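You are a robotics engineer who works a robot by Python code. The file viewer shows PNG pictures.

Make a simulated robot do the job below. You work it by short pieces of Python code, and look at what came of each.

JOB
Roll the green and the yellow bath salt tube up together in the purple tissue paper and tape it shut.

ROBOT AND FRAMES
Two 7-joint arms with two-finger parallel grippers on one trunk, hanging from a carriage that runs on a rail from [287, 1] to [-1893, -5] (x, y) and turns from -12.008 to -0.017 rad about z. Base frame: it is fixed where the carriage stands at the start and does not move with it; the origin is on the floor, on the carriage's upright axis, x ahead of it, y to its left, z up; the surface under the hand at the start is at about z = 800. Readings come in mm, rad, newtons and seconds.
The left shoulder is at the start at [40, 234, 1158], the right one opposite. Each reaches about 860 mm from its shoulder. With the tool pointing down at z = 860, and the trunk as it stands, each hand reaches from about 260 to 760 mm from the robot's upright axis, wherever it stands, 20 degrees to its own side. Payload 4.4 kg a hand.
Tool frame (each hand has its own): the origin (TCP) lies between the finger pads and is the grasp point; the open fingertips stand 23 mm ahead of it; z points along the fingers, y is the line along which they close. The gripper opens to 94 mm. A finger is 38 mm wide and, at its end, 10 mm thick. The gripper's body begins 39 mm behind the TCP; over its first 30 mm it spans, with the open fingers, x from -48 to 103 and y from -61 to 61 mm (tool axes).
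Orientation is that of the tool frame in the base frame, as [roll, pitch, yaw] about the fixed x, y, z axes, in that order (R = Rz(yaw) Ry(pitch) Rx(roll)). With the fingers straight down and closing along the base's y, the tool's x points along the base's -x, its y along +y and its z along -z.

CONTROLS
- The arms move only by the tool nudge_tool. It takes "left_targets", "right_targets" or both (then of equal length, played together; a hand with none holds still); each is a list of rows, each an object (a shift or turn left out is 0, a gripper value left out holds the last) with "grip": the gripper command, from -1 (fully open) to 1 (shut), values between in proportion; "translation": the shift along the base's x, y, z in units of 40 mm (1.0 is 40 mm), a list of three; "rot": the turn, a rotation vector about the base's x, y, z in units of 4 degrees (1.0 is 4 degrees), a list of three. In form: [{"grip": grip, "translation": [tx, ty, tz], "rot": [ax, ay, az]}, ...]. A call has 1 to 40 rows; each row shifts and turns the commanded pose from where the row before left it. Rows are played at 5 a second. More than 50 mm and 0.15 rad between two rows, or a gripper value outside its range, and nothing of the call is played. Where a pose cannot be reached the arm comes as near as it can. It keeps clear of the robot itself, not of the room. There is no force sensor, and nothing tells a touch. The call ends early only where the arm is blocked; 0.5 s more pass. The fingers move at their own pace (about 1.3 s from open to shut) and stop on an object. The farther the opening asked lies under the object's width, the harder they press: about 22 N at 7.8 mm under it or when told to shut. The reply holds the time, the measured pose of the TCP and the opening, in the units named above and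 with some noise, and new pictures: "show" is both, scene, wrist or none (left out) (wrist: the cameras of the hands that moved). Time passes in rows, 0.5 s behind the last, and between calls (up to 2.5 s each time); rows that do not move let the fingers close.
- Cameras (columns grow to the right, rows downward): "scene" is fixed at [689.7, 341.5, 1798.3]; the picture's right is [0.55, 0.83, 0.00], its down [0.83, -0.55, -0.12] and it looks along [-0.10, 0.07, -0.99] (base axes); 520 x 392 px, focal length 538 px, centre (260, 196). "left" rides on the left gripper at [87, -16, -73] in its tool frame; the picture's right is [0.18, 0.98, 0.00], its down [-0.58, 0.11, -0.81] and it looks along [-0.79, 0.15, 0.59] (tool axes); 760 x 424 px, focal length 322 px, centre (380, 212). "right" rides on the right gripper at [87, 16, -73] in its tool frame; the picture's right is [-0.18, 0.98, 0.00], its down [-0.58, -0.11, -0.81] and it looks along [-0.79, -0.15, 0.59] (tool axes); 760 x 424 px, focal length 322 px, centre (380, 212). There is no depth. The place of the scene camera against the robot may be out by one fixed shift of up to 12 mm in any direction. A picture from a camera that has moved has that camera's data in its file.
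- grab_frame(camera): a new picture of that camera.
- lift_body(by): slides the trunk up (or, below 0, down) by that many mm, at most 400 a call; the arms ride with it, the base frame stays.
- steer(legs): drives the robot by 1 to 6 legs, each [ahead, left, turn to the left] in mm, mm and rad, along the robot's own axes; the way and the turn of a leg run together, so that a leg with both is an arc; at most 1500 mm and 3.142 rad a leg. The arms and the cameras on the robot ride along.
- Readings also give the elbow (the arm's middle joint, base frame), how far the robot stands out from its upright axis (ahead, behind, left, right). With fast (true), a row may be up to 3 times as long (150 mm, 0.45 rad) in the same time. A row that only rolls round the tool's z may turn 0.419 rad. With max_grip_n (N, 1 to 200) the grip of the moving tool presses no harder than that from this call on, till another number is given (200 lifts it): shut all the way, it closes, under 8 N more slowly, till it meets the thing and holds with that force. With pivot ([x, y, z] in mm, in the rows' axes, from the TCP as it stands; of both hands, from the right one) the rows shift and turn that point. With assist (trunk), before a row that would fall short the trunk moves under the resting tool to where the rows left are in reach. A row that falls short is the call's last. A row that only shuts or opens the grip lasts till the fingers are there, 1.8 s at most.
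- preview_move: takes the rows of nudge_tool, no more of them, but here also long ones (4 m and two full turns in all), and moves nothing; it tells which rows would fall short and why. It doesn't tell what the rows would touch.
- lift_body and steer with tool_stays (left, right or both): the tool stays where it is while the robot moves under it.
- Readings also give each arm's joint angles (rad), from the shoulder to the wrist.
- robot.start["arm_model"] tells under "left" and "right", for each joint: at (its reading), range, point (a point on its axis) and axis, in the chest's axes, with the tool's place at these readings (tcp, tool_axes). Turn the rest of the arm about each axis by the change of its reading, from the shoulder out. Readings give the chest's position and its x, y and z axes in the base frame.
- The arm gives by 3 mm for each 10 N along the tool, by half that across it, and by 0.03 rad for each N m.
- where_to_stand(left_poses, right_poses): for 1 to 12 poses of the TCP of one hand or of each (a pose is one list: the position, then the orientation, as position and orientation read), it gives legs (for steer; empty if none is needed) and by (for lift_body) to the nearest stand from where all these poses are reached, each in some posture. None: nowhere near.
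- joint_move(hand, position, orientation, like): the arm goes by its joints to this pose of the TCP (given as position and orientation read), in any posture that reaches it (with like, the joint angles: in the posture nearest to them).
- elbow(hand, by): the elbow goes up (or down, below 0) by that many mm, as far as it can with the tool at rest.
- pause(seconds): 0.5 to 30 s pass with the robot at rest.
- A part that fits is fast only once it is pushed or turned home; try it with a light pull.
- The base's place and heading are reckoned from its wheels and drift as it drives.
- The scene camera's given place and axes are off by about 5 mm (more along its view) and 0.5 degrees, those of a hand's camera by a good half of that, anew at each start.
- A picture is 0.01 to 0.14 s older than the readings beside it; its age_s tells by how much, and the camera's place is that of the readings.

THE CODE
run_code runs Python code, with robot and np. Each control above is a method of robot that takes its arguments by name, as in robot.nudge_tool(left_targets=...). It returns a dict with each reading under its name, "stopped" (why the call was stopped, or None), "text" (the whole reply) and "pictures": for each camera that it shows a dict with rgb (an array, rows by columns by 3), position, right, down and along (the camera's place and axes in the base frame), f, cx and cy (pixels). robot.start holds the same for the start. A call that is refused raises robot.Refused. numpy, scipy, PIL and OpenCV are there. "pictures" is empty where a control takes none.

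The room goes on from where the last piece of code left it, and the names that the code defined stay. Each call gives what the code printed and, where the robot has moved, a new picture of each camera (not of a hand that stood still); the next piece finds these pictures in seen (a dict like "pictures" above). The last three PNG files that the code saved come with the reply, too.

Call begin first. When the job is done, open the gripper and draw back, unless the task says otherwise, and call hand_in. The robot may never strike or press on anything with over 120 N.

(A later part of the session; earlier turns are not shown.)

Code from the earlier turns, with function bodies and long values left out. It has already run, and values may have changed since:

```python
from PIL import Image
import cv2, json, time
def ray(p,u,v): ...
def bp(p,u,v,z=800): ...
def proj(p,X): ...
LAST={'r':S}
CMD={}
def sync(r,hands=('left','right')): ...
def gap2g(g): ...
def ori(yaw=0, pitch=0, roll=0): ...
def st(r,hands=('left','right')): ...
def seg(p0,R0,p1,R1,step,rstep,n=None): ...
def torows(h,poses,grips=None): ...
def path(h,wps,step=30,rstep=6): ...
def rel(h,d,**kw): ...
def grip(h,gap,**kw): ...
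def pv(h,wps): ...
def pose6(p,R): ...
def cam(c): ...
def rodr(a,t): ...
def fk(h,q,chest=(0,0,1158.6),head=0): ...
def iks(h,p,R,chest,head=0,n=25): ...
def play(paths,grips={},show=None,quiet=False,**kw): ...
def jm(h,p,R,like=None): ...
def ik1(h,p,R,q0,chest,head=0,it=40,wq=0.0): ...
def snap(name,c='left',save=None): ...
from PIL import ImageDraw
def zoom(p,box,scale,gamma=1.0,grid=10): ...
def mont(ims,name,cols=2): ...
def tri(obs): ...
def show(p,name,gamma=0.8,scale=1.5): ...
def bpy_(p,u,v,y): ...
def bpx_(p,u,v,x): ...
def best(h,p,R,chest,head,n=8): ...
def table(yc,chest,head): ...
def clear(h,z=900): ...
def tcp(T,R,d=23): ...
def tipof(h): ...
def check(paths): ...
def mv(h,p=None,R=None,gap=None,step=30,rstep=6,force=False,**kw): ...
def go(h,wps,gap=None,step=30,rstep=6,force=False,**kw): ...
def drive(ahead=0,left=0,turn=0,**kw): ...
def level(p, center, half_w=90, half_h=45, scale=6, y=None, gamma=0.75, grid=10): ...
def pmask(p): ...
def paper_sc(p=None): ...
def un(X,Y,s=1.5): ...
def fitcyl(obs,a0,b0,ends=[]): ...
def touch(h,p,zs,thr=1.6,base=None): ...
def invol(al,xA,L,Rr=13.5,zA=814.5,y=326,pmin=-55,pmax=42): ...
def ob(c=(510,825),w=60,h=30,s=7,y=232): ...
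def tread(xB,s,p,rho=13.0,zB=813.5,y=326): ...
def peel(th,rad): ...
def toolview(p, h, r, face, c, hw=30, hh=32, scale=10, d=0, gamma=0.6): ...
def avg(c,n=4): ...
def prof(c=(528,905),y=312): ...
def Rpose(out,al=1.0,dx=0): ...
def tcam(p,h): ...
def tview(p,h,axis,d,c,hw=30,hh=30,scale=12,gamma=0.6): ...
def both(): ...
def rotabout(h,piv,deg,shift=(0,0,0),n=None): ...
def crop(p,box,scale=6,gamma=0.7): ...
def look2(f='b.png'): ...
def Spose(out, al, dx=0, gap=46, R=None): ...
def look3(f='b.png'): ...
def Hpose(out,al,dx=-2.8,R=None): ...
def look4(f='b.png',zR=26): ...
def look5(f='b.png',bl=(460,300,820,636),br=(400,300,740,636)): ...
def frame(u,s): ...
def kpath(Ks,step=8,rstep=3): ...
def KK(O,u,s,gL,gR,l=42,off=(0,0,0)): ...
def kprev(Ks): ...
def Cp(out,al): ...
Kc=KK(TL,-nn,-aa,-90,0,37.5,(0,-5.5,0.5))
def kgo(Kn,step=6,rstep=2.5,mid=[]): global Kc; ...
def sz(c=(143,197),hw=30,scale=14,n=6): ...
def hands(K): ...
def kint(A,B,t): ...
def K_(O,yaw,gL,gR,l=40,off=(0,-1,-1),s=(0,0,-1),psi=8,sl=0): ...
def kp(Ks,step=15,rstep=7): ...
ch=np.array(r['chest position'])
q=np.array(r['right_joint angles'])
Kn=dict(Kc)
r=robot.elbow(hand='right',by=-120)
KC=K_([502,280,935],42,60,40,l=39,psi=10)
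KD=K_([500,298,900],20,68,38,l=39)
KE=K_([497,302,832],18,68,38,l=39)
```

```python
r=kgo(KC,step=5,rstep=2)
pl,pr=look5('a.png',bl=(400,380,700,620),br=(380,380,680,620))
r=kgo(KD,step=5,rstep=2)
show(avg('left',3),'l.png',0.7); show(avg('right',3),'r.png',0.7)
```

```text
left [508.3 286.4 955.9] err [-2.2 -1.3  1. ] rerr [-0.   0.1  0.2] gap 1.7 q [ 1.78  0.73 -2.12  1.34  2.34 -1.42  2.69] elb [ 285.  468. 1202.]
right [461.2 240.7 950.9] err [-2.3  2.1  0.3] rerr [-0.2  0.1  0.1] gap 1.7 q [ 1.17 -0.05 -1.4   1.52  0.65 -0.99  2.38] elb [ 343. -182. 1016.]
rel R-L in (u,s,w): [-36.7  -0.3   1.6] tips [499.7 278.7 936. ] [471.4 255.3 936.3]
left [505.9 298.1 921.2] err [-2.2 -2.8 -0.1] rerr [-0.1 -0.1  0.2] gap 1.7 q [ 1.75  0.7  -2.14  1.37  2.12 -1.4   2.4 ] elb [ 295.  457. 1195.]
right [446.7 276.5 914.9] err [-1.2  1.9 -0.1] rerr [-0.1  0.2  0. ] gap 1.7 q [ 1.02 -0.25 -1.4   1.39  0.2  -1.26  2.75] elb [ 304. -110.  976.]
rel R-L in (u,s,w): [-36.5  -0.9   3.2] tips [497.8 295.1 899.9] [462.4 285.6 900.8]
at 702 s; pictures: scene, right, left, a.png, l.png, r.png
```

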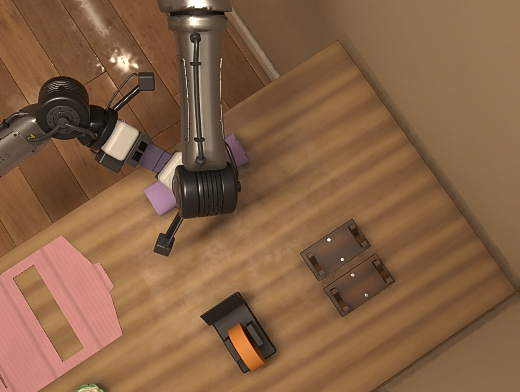

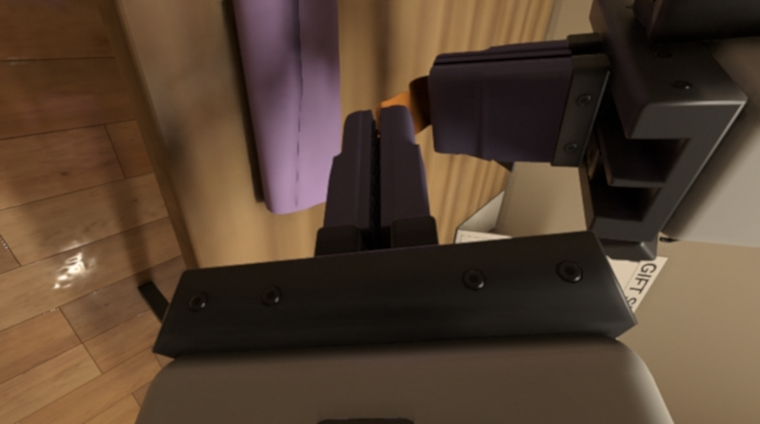

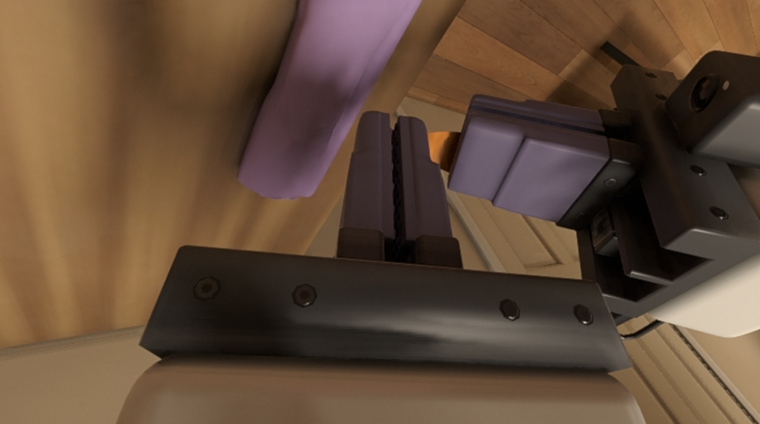

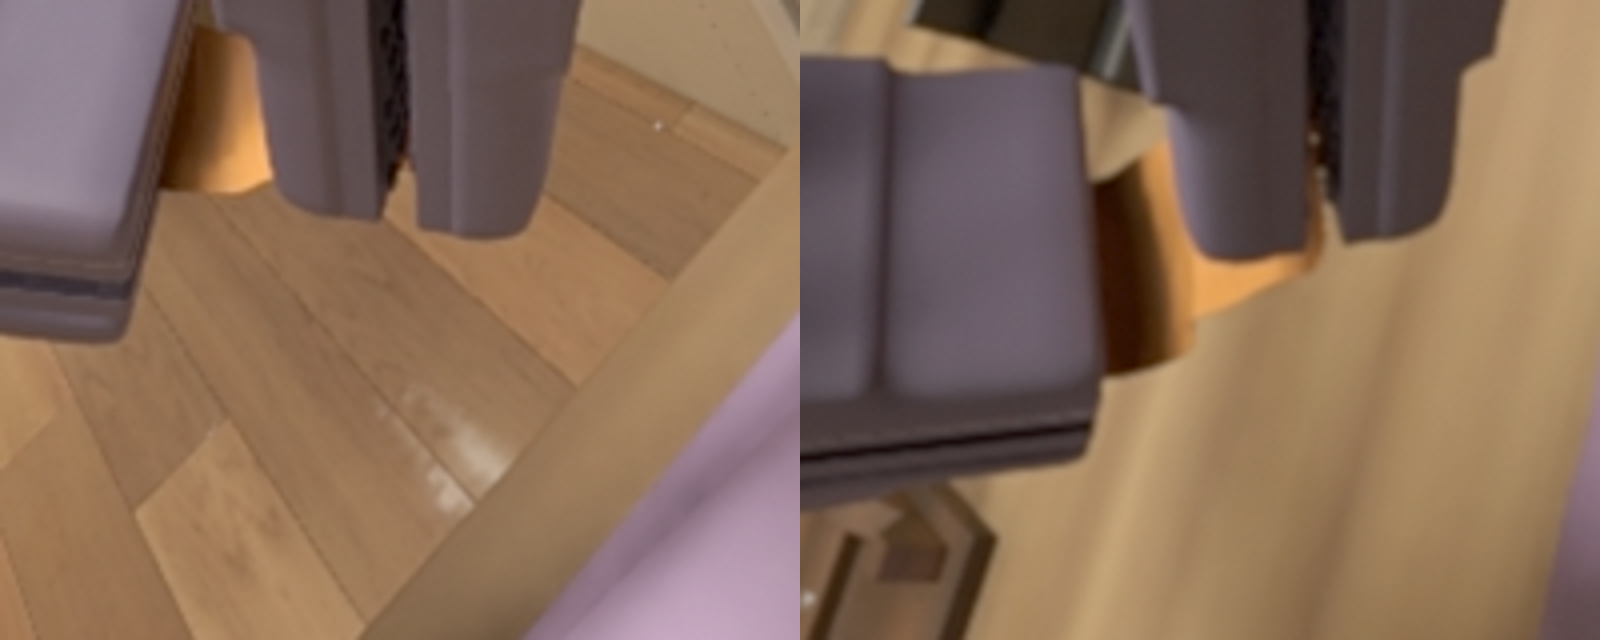

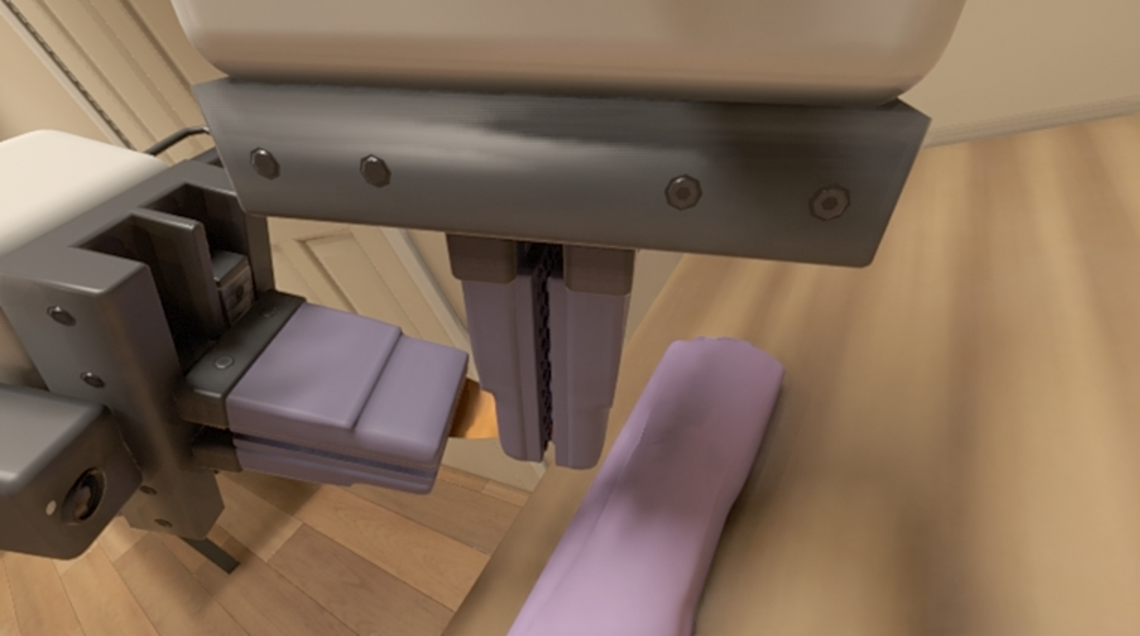

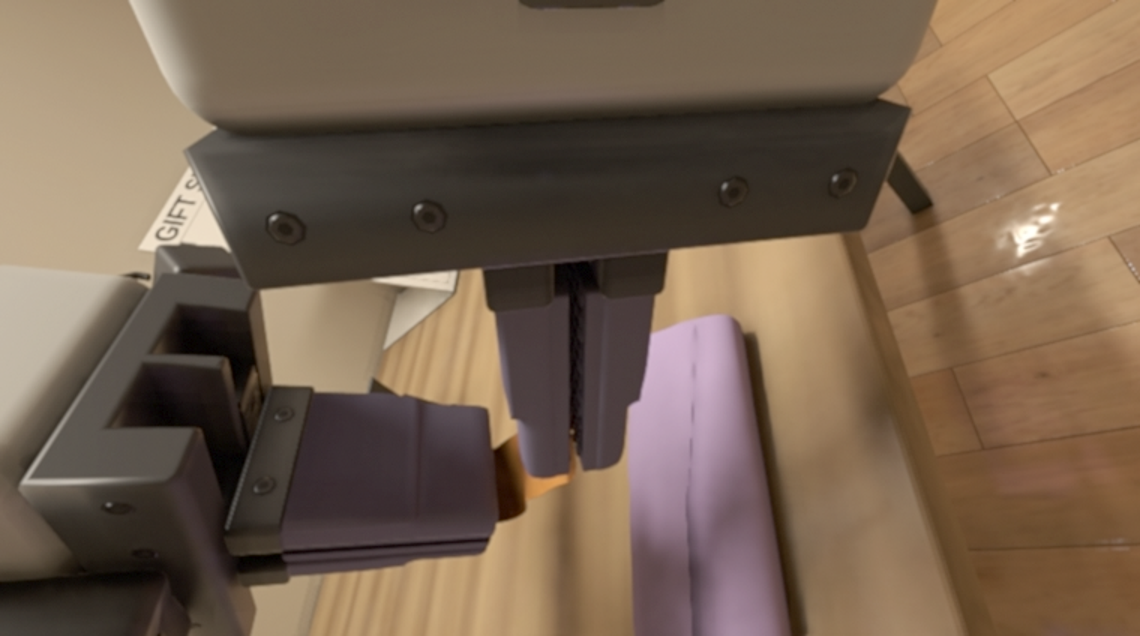

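```python
KE=K_([498,304,856],18,68,38,l=39.5)
r=kgo(KE,step=4,rstep=2)
pl=avg('left',4); pr=avg('right',4)
def top(p,z,c=(480,300),hw=45,hh=50,scale=8,gamma=0.6,marks=[]):
    xs=np.arange(c[0]-hw,c[0]+hw,1/scale); ys=np.arange(c[1]+hh,c[1]-hh,-1/scale); X,Y=np.meshgrid(xs,ys)
    uv=proj(p,np.stack([X,Y,np.full_like(X,z)],-1).reshape(-1,3)).reshape(X.shape+(2,)).astype(np.float32)-0.5
    a=(255*(p['rgb']/255.)**gamma).astype(np.uint8)
    im=Image.fromarray(cv2.remap(a,uv[...,0],uv[...,1],cv2.INTER_CUBIC)); dr=ImageDraw.Draw(im)
    for x in range(int(np.ceil(xs[0]/10))*10,int(xs[-1]),10):
        u=(x-xs[0])*scale; dr.text((u-8,2),str(x),fill='white')
        for y in range(int(np.ceil(ys[-1]/10))*10,int(ys[0]),10):
            v=(ys[0]-y)*scale; dr.ellipse([u-1,v-1,u+1,v+1],fill=(0,255,255)); dr.text((2,v-5),str(y),fill='white')
    return im
mont([top(pl,830.5),top(pr,830.5)],'a.png',2)
show(pl,'l.png',0.7); show(pr,'r.png',0.7)
```

```text
left [503.1 305.5 876.6] err [-3.1 -1.2 -0.7] rerr [ 0.3 -0.1  0.2] gap 1.7 q [ 1.68  0.68 -2.17  1.33  2.1  -1.35  2.35] elb [ 297.  452. 1175.]
right [443.5 282.5 870.9] err [-1.2  0.2 -0.1] rerr [-0.1  0.   0.2] gap 1.7 q [ 0.91 -0.28 -1.4   1.3   0.08 -1.22  2.76] elb [ 278. -100.  946.]
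rel R-L in (u,s,w): [-37.3  -1.6  -0.3] tips [494.9 302.9 855.3] [459.5 291.1 856.8]
at 705 s; pictures: scene, right, left, a.png, l.png, r.png
```

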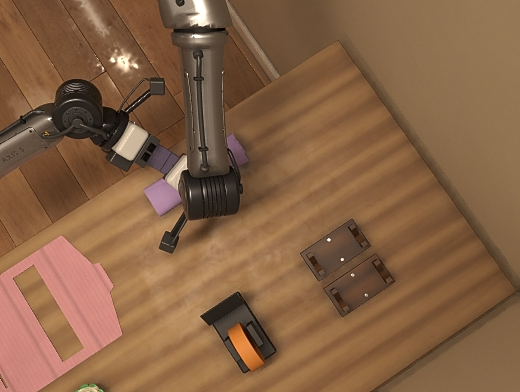

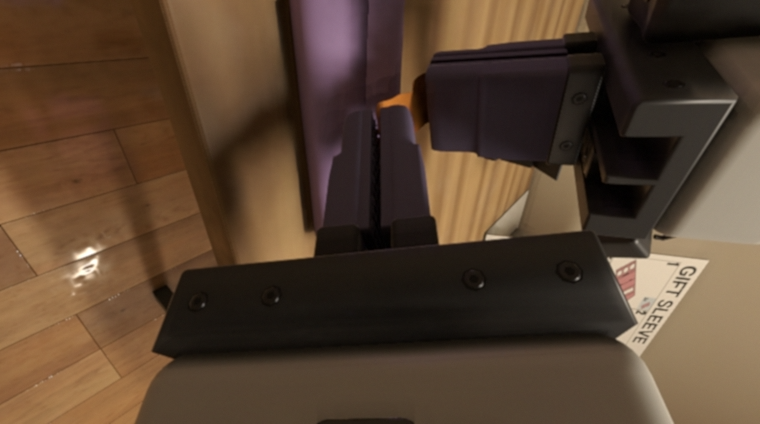

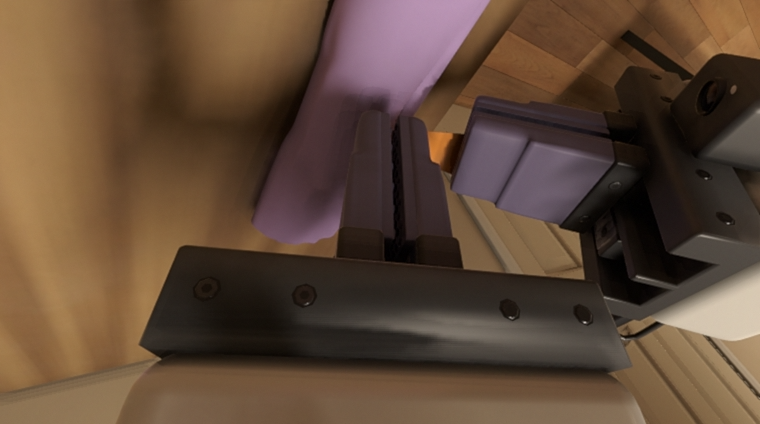

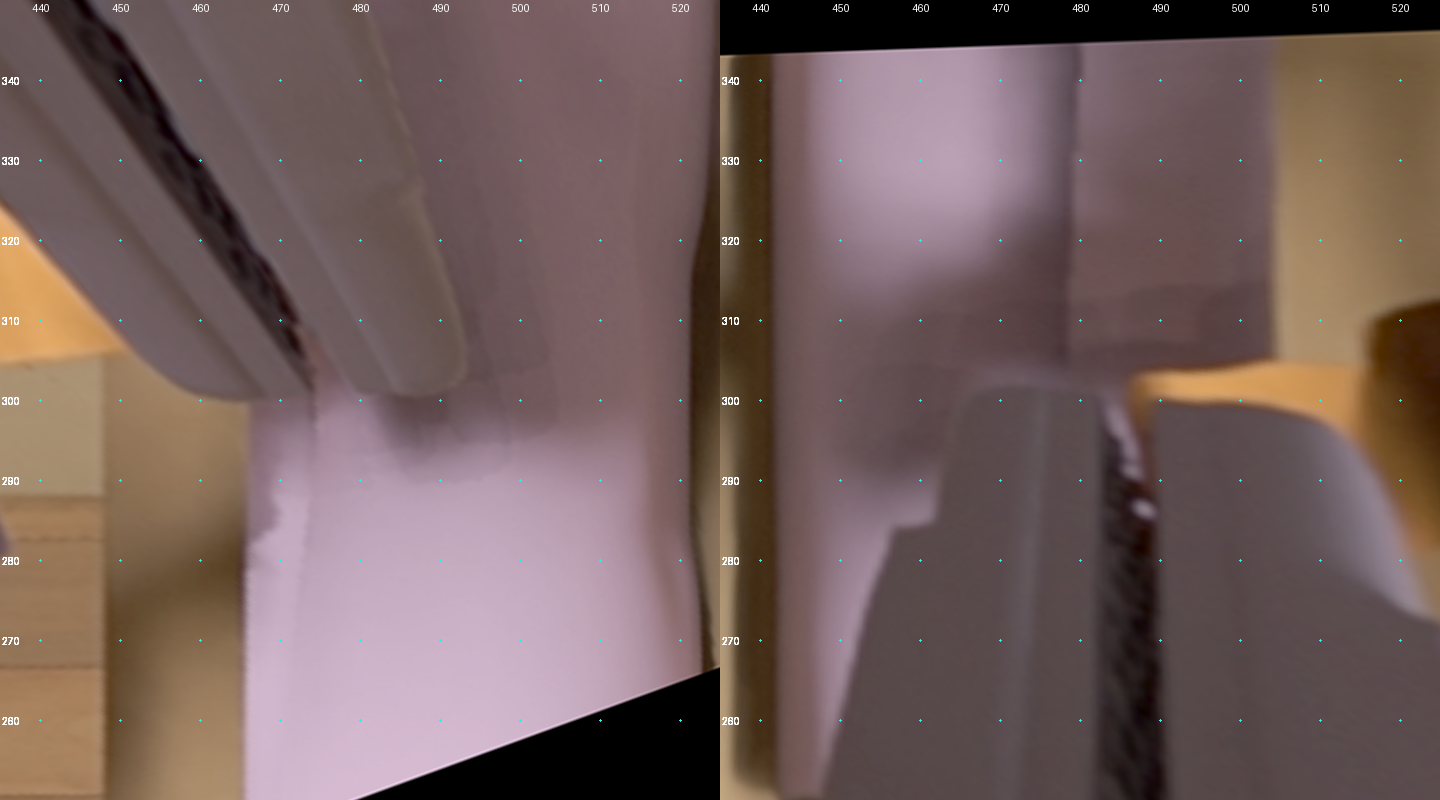

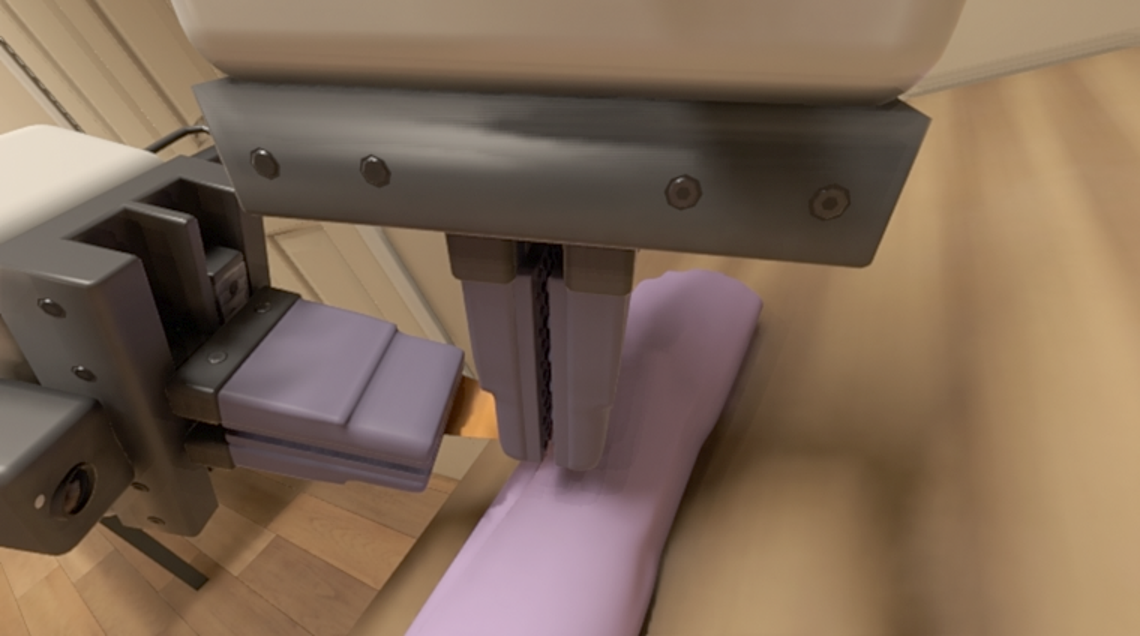

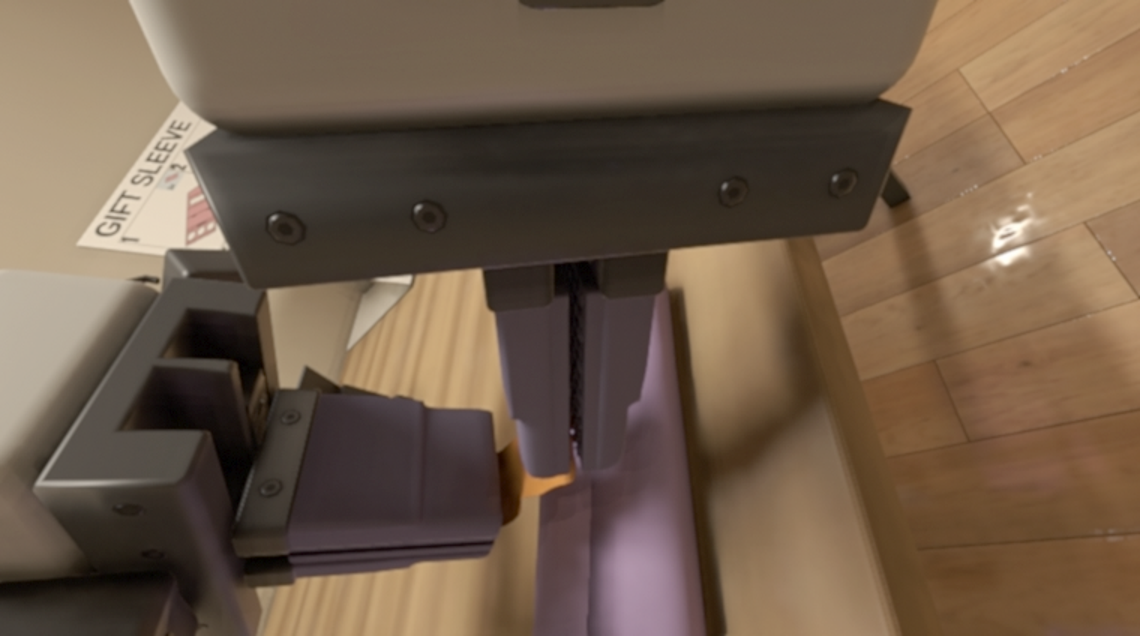

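```python
def look6(f='b.png',bl=(380,330,700,600),br=(420,370,740,636)):
    pl=avg('left',3); pr=avg('right',3)
    mont([crop(pl,bl,4,0.6),crop(pr,br,4,0.6)],f,2)
    return pl,pr
r=kgo(K_([497.5,304,840],18,68,38,l=40),step=3,rstep=2)
pl,pr=look6()
```

```text
left [503.8 303.9 861.2] err [-1.9 -2.8 -0.1] rerr [ 0.3 -0.1  0.2] gap 1.7 q [ 1.65  0.67 -2.17  1.32  2.09 -1.33  2.34] elb [ 299.  452. 1163.]
right [443.  284.1 854.4] err [-0.7  2.  -0.6] rerr [-0.1  0.   0.2] gap 1.7 q [ 0.89 -0.28 -1.4   1.27  0.05 -1.18  2.77] elb [268. -98. 938.]
rel R-L in (u,s,w): [-37.5  -0.5   3.1] tips [495.6 301.3 839.9] [459.  292.7 840.3]
at 706 s; pictures: scene, right, left, b.png
```

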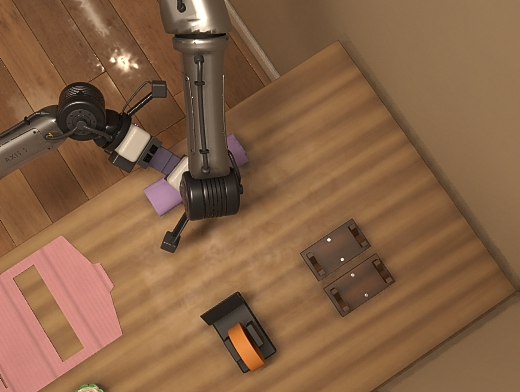

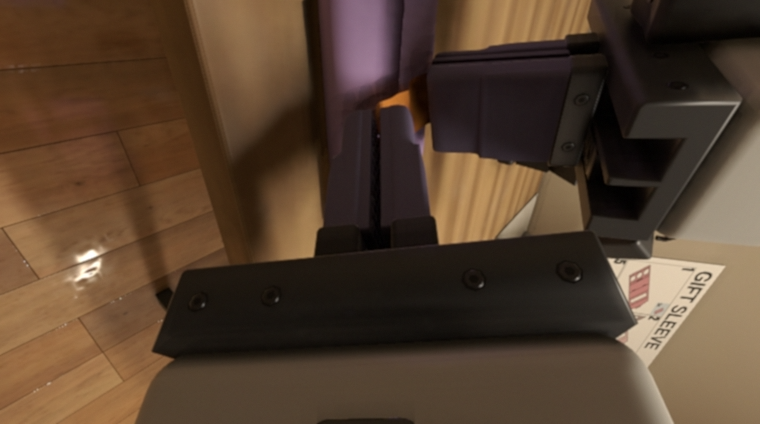

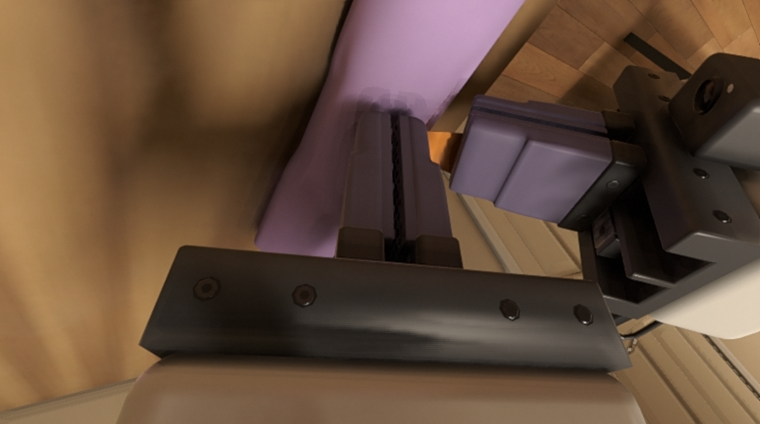

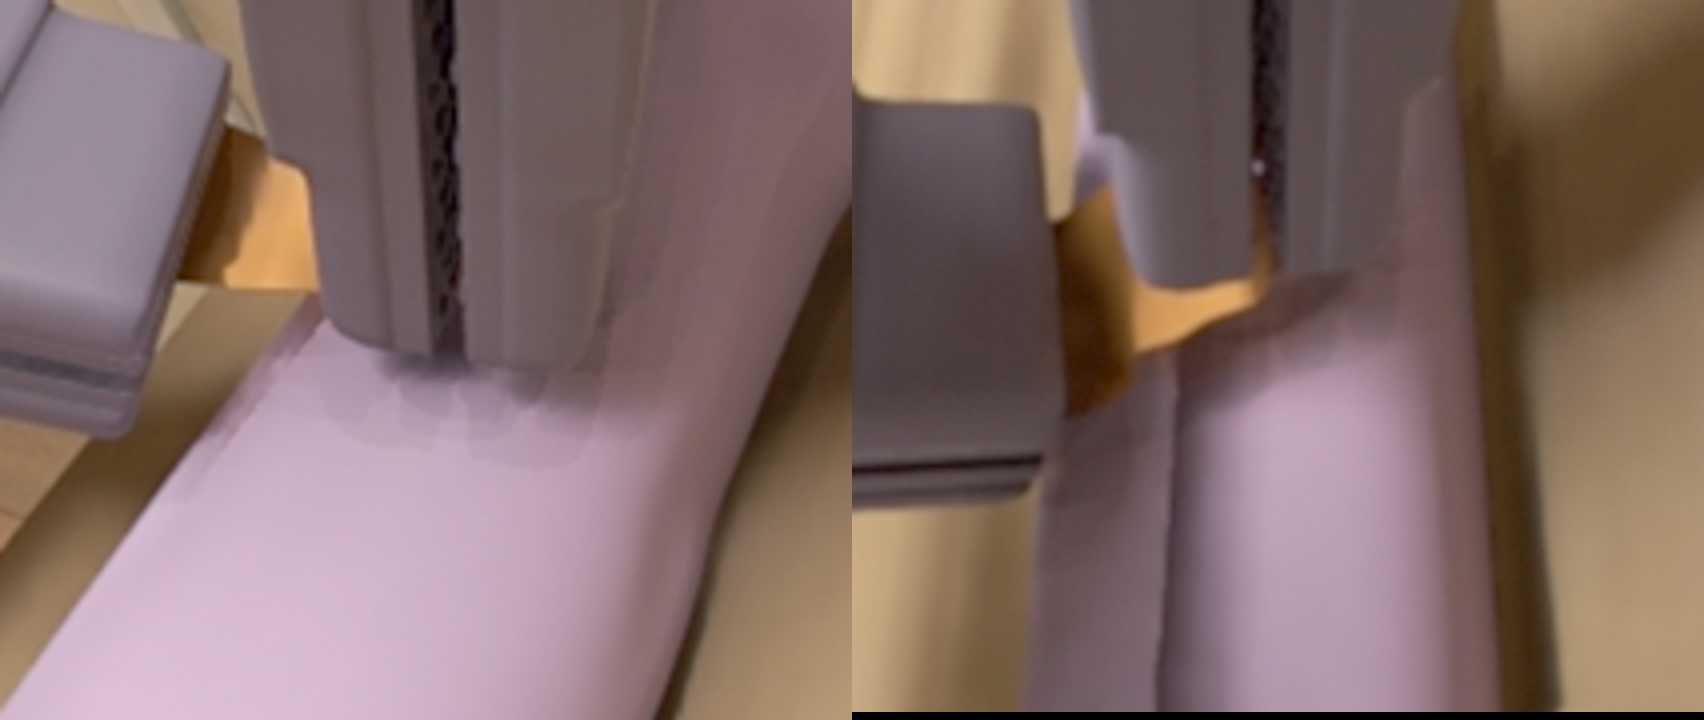

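```python
r=kgo(K_([497.5,304,834],18,68,38,l=40.5),step=1.5,rstep=2)
pl,pr=look6()
```

```text
left [501.8 305.6 854.7] err [-3.9 -1.1 -0.6] rerr [0.3 0.  0. ] gap 1.7 q [ 1.64  0.67 -2.17  1.31  2.08 -1.32  2.33] elb [ 297.  449. 1158.]
right [441.5 282.6 846.9] err [-1.7  0.7 -2.1] rerr [-0.2 -0.  -0. ] gap 1.7 q [ 0.88 -0.28 -1.41  1.26  0.04 -1.17  2.77] elb [ 270. -100.  936.]
rel R-L in (u,s,w): [-37.9   0.5  -0.2] tips [493.6 303.  833.4] [457.6 291.1 832.9]
at 708 s; pictures: scene, right, left, b.png
```

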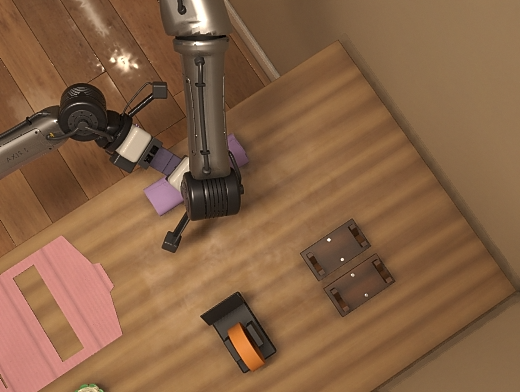

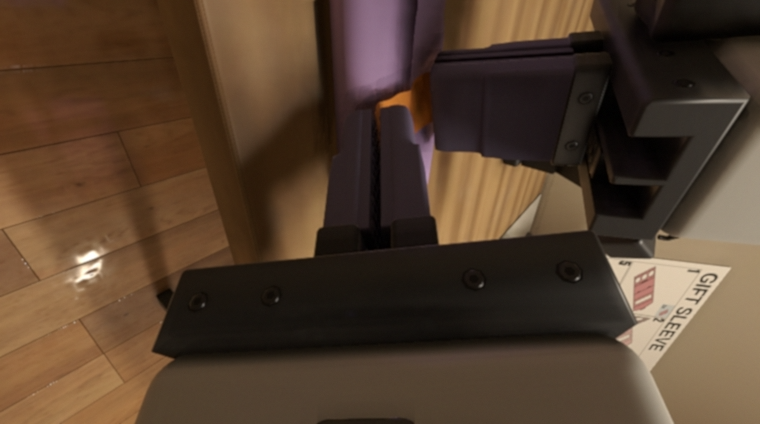

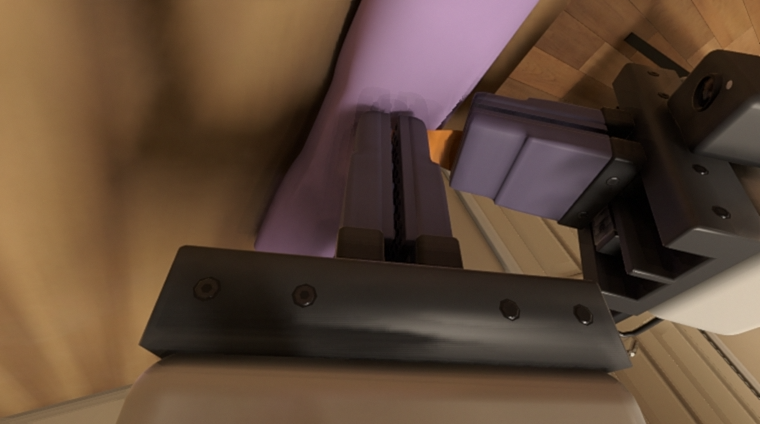

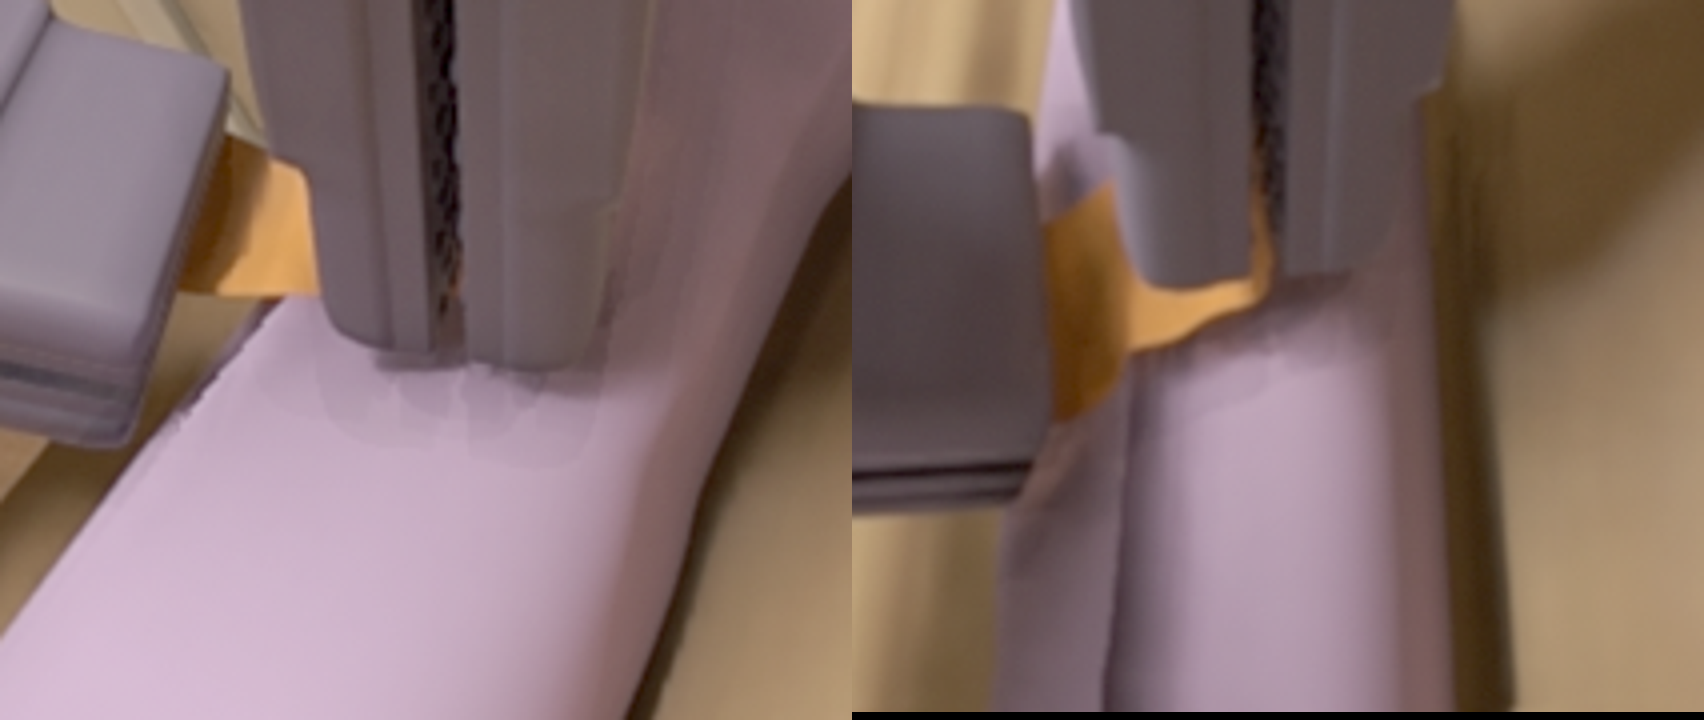

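```python
pL,RLc=CMD['left']; pR,RRc=CMD['right']
mv('left',pL+[0.5,0,-2.5],RLc,step=1)
grip('right',10,max_grip_n=8); robot.pause(seconds=0.5)
pl,pr=look6()
```

```text
left [504.5 305.7 853.9] err [-1.7 -1.   1.1] rerr [0.1 0.1 0.1] gap 1.8 q [ 1.63  0.67 -2.16  1.3   2.09 -1.32  2.33] elb [ 302.  448. 1156.]
right [441.  283.3 848.1] err [-2.2  1.4 -0.9] rerr [-0.1 -0.1 -0. ] gap 9.2 q [ 0.88 -0.28 -1.41  1.26  0.04 -1.17  2.77] elb [264. -97. 936.]
at 710 s; pictures: scene, right, b.png
```

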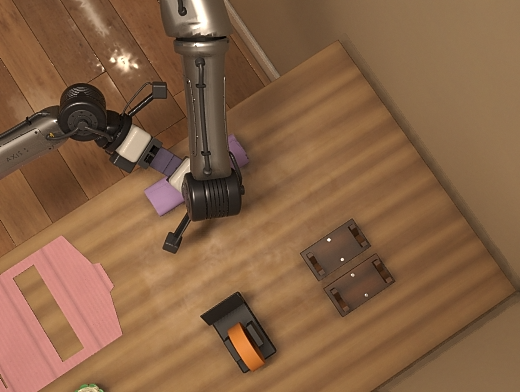

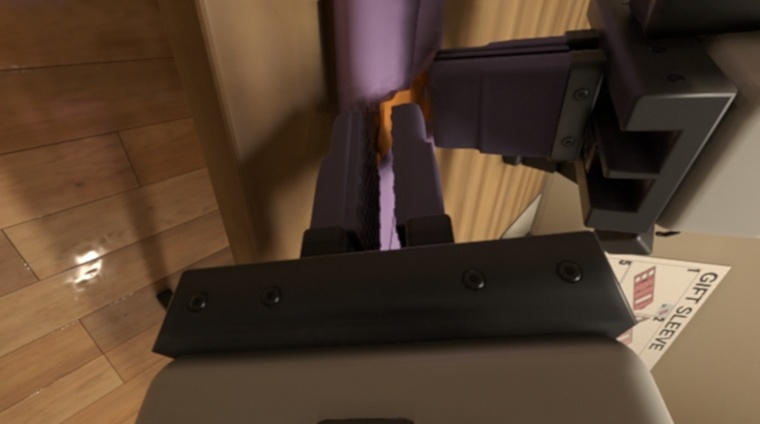

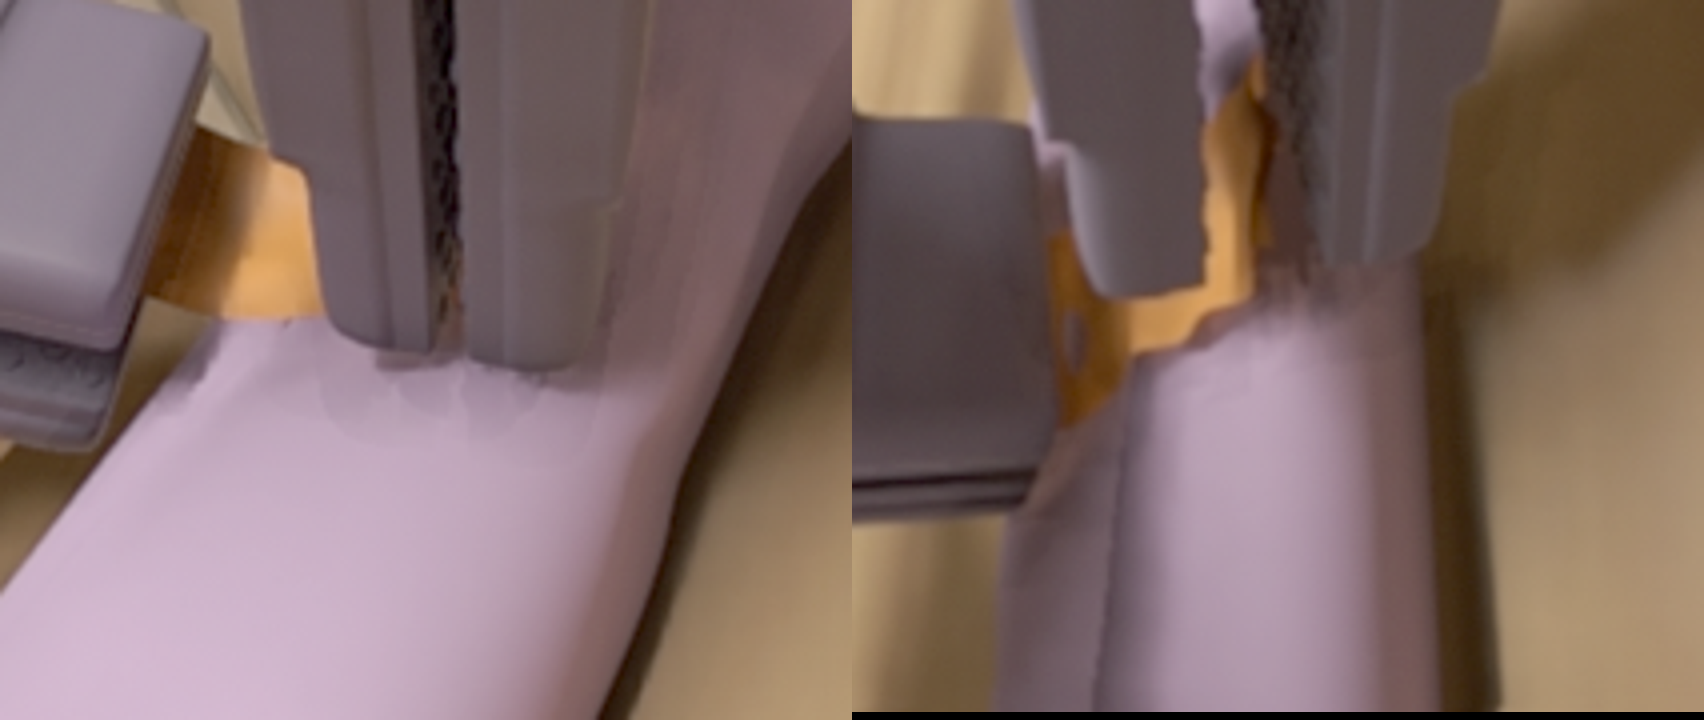

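```python
zR=RRc.apply([0,0,1]); yR=RRc.apply([0,1,0])
mv('right',pR-2*zR,RRc,step=1,quiet=True)
grip('right',22,max_grip_n=8); robot.pause(seconds=0.5)
pl,pr=look6(bl=(340,330,660,600),br=(420,340,740,606))
```

```text
right [441.1 281.5 850.4] err [-0.7  0.3  0.2] rerr [-0.1 -0.1  0. ] gap 22.3 q [ 0.87 -0.28 -1.41  1.27  0.04 -1.18  2.77] elb [ 272. -101.  933.]
at 712 s; pictures: scene, right, b.png
```

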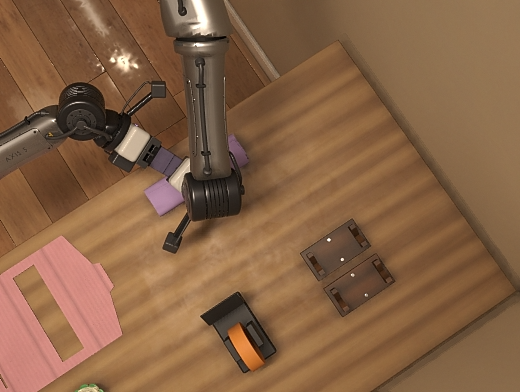

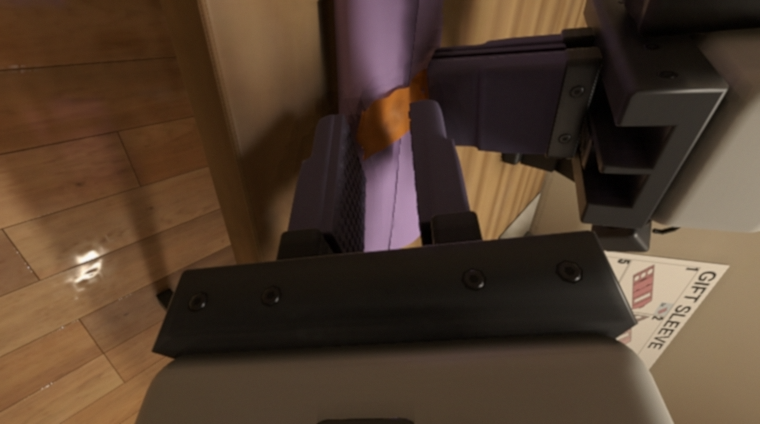

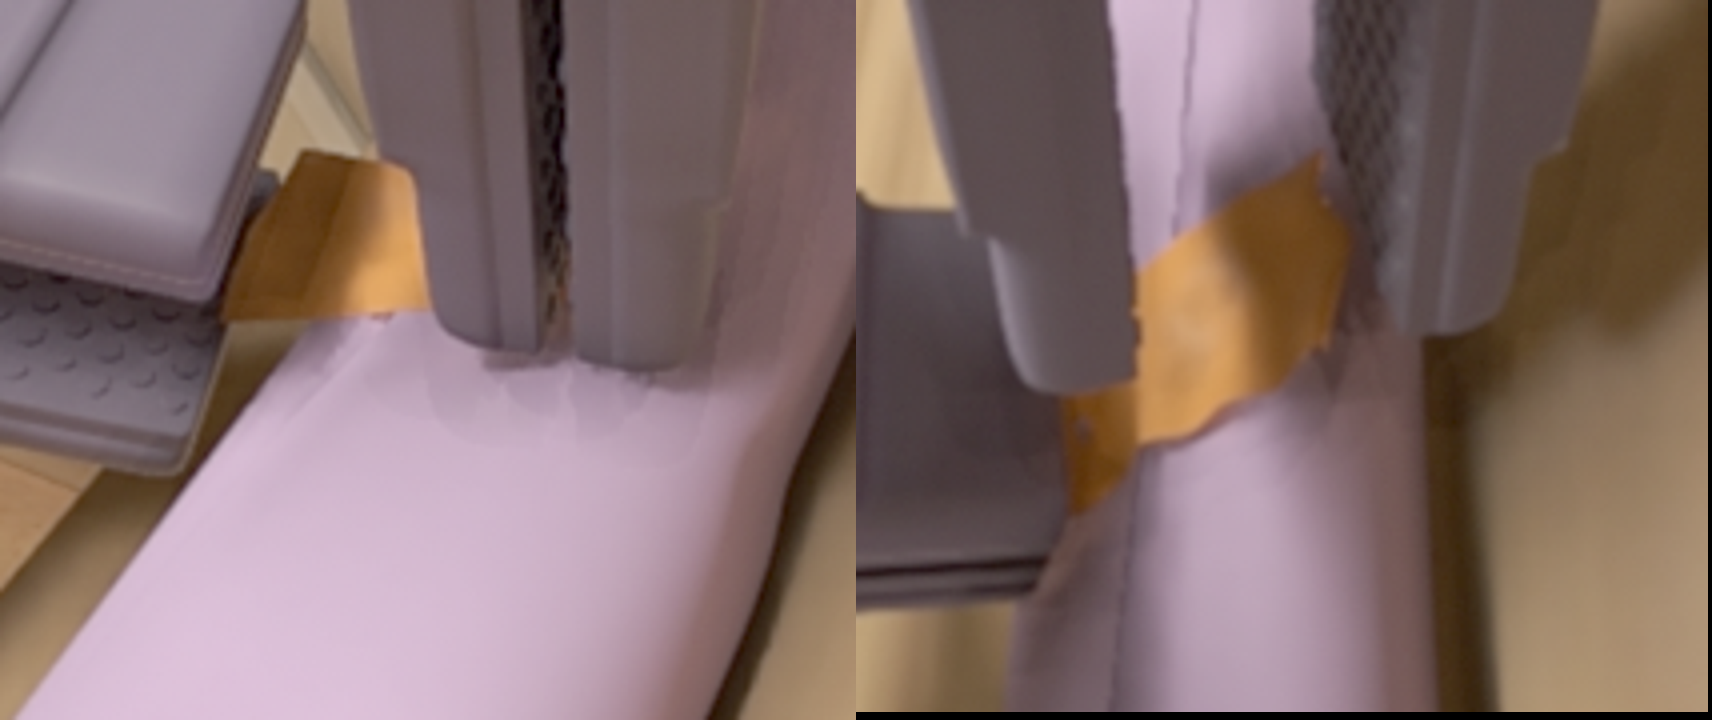

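```python
pa={'right':path('right',[(pR-10*zR,RRc)],2,3)+seg(pR-10*zR,RRc,pR-60*zR+[0,-8,0],RRc,8,3)}
print(check(pa)); play(pa)
pl=avg('left',3); pr=avg('right',3)
show(pr,'r.png',0.6)
mont([crop(pl,(340,330,660,600),4,0.6),crop(pr,(400,370,720,636),4,0.6)],'b.png',2)
```

```text
True
right [399.5 255.3 885.9] err [-1.8  3.8  0.3] rerr [-0.1 -0.1  0. ] gap 22.3 q [ 0.81 -0.21 -1.35  1.55 -0.01 -1.38  2.7 ] elb [ 258. -125.  909.]
at 715 s; pictures: scene, right, r.png, b.png
```

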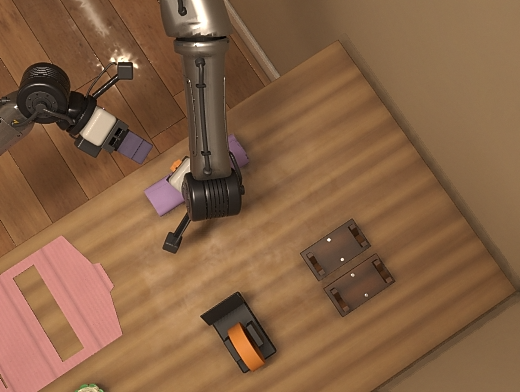

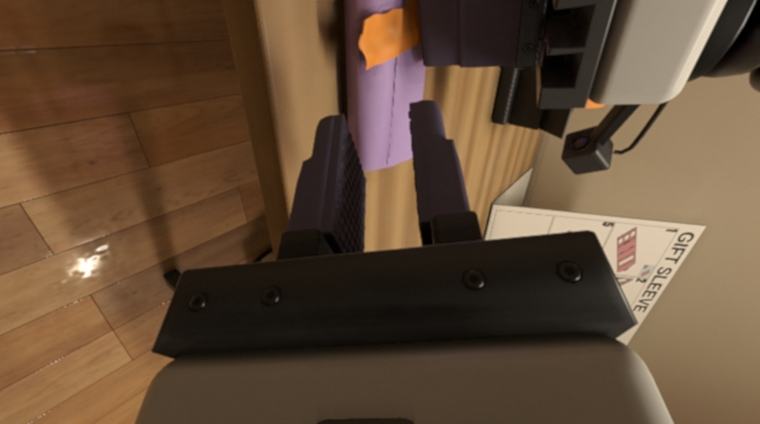

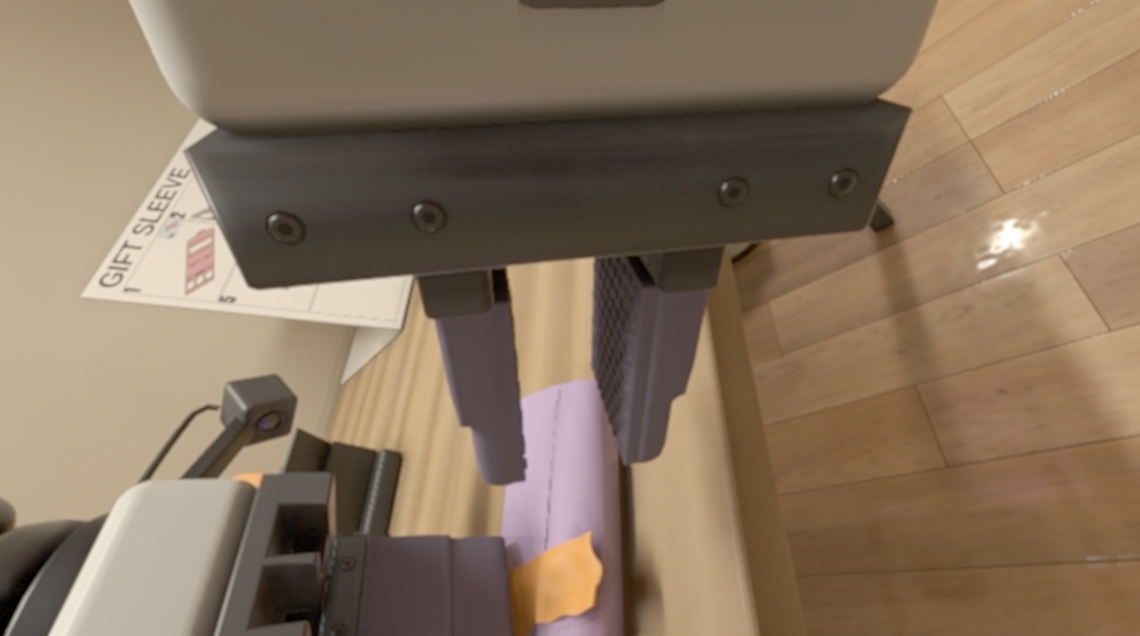

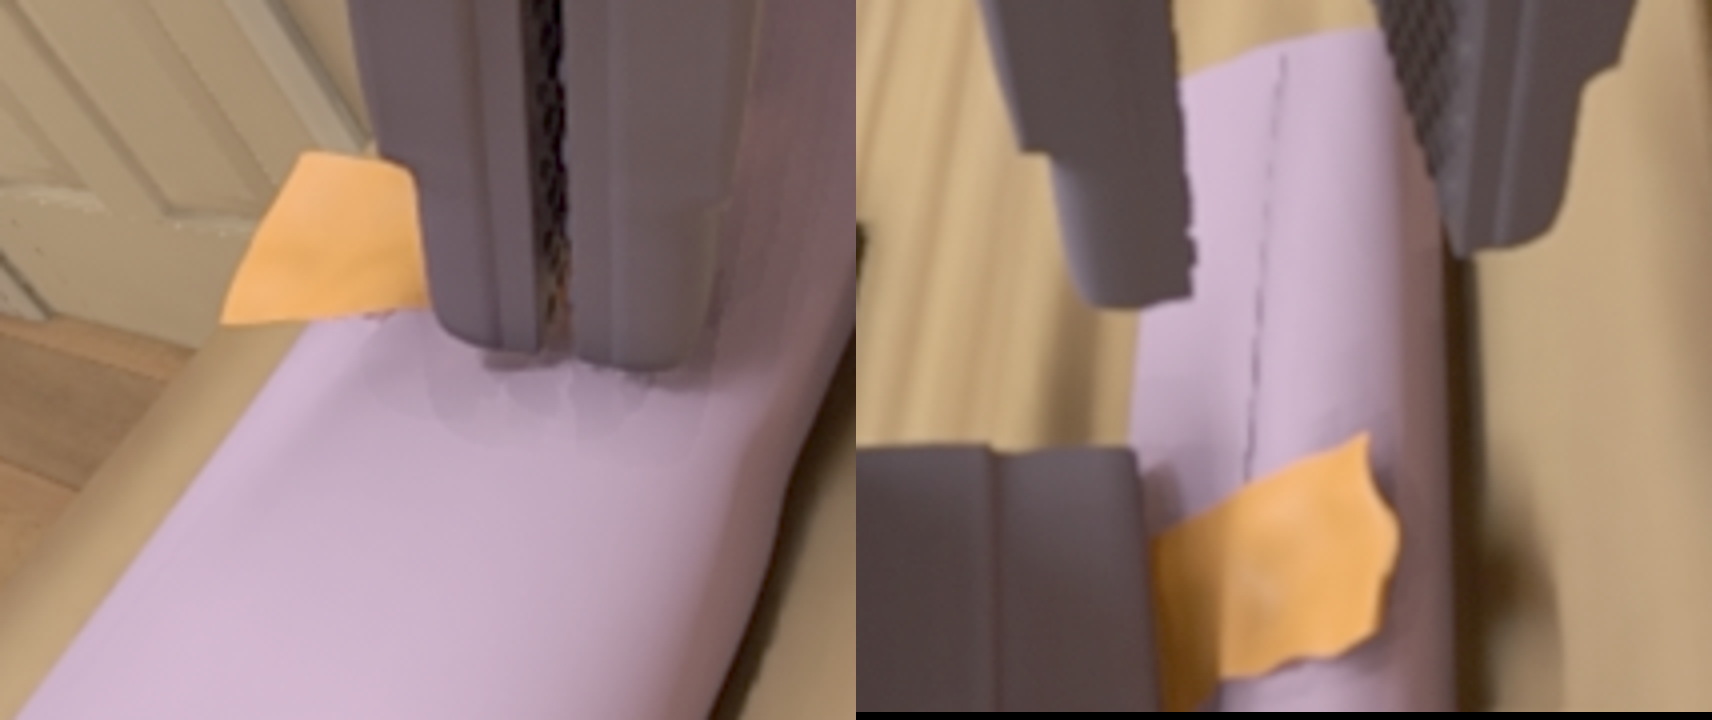

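```python
mv('right',CMD['right'][0]+[-4,16,0],RRc,step=5,quiet=True)
def Lp(O,gL,yaw=18,shift=0):
    # O = edge of the outer (taped) pad; shift = half opening
    p,R=hands(K_(O,yaw,gL,30))[0]; return (p+R.apply([0,shift,0]),R)
pa={'left':path('left',[Lp([498,304,830.7],79),Lp([498,304,829.8],90)],1.5,1.5)}
print(check(pa)); play(pa)
def look7(f='b.png'):
    pl=avg('left',3); pr=avg('right',3)
    mont([crop(pl,(360,330,720,600),4,0.6),crop(pr,(400,400,720,636),4,0.6)],f,2)
    return pl,pr
pl,pr=look7()
```

```text
True
left [496.5 303.7 851.3] err [-1.5 -0.3 -1.5] rerr [-0.  -0.3 -0.1] gap 1.7 q [ 1.68  0.79 -2.14  1.63  1.62 -1.06  2.68] elb [ 274.  484. 1170.]
at 720 s; pictures: scene, right, left, b.png
```

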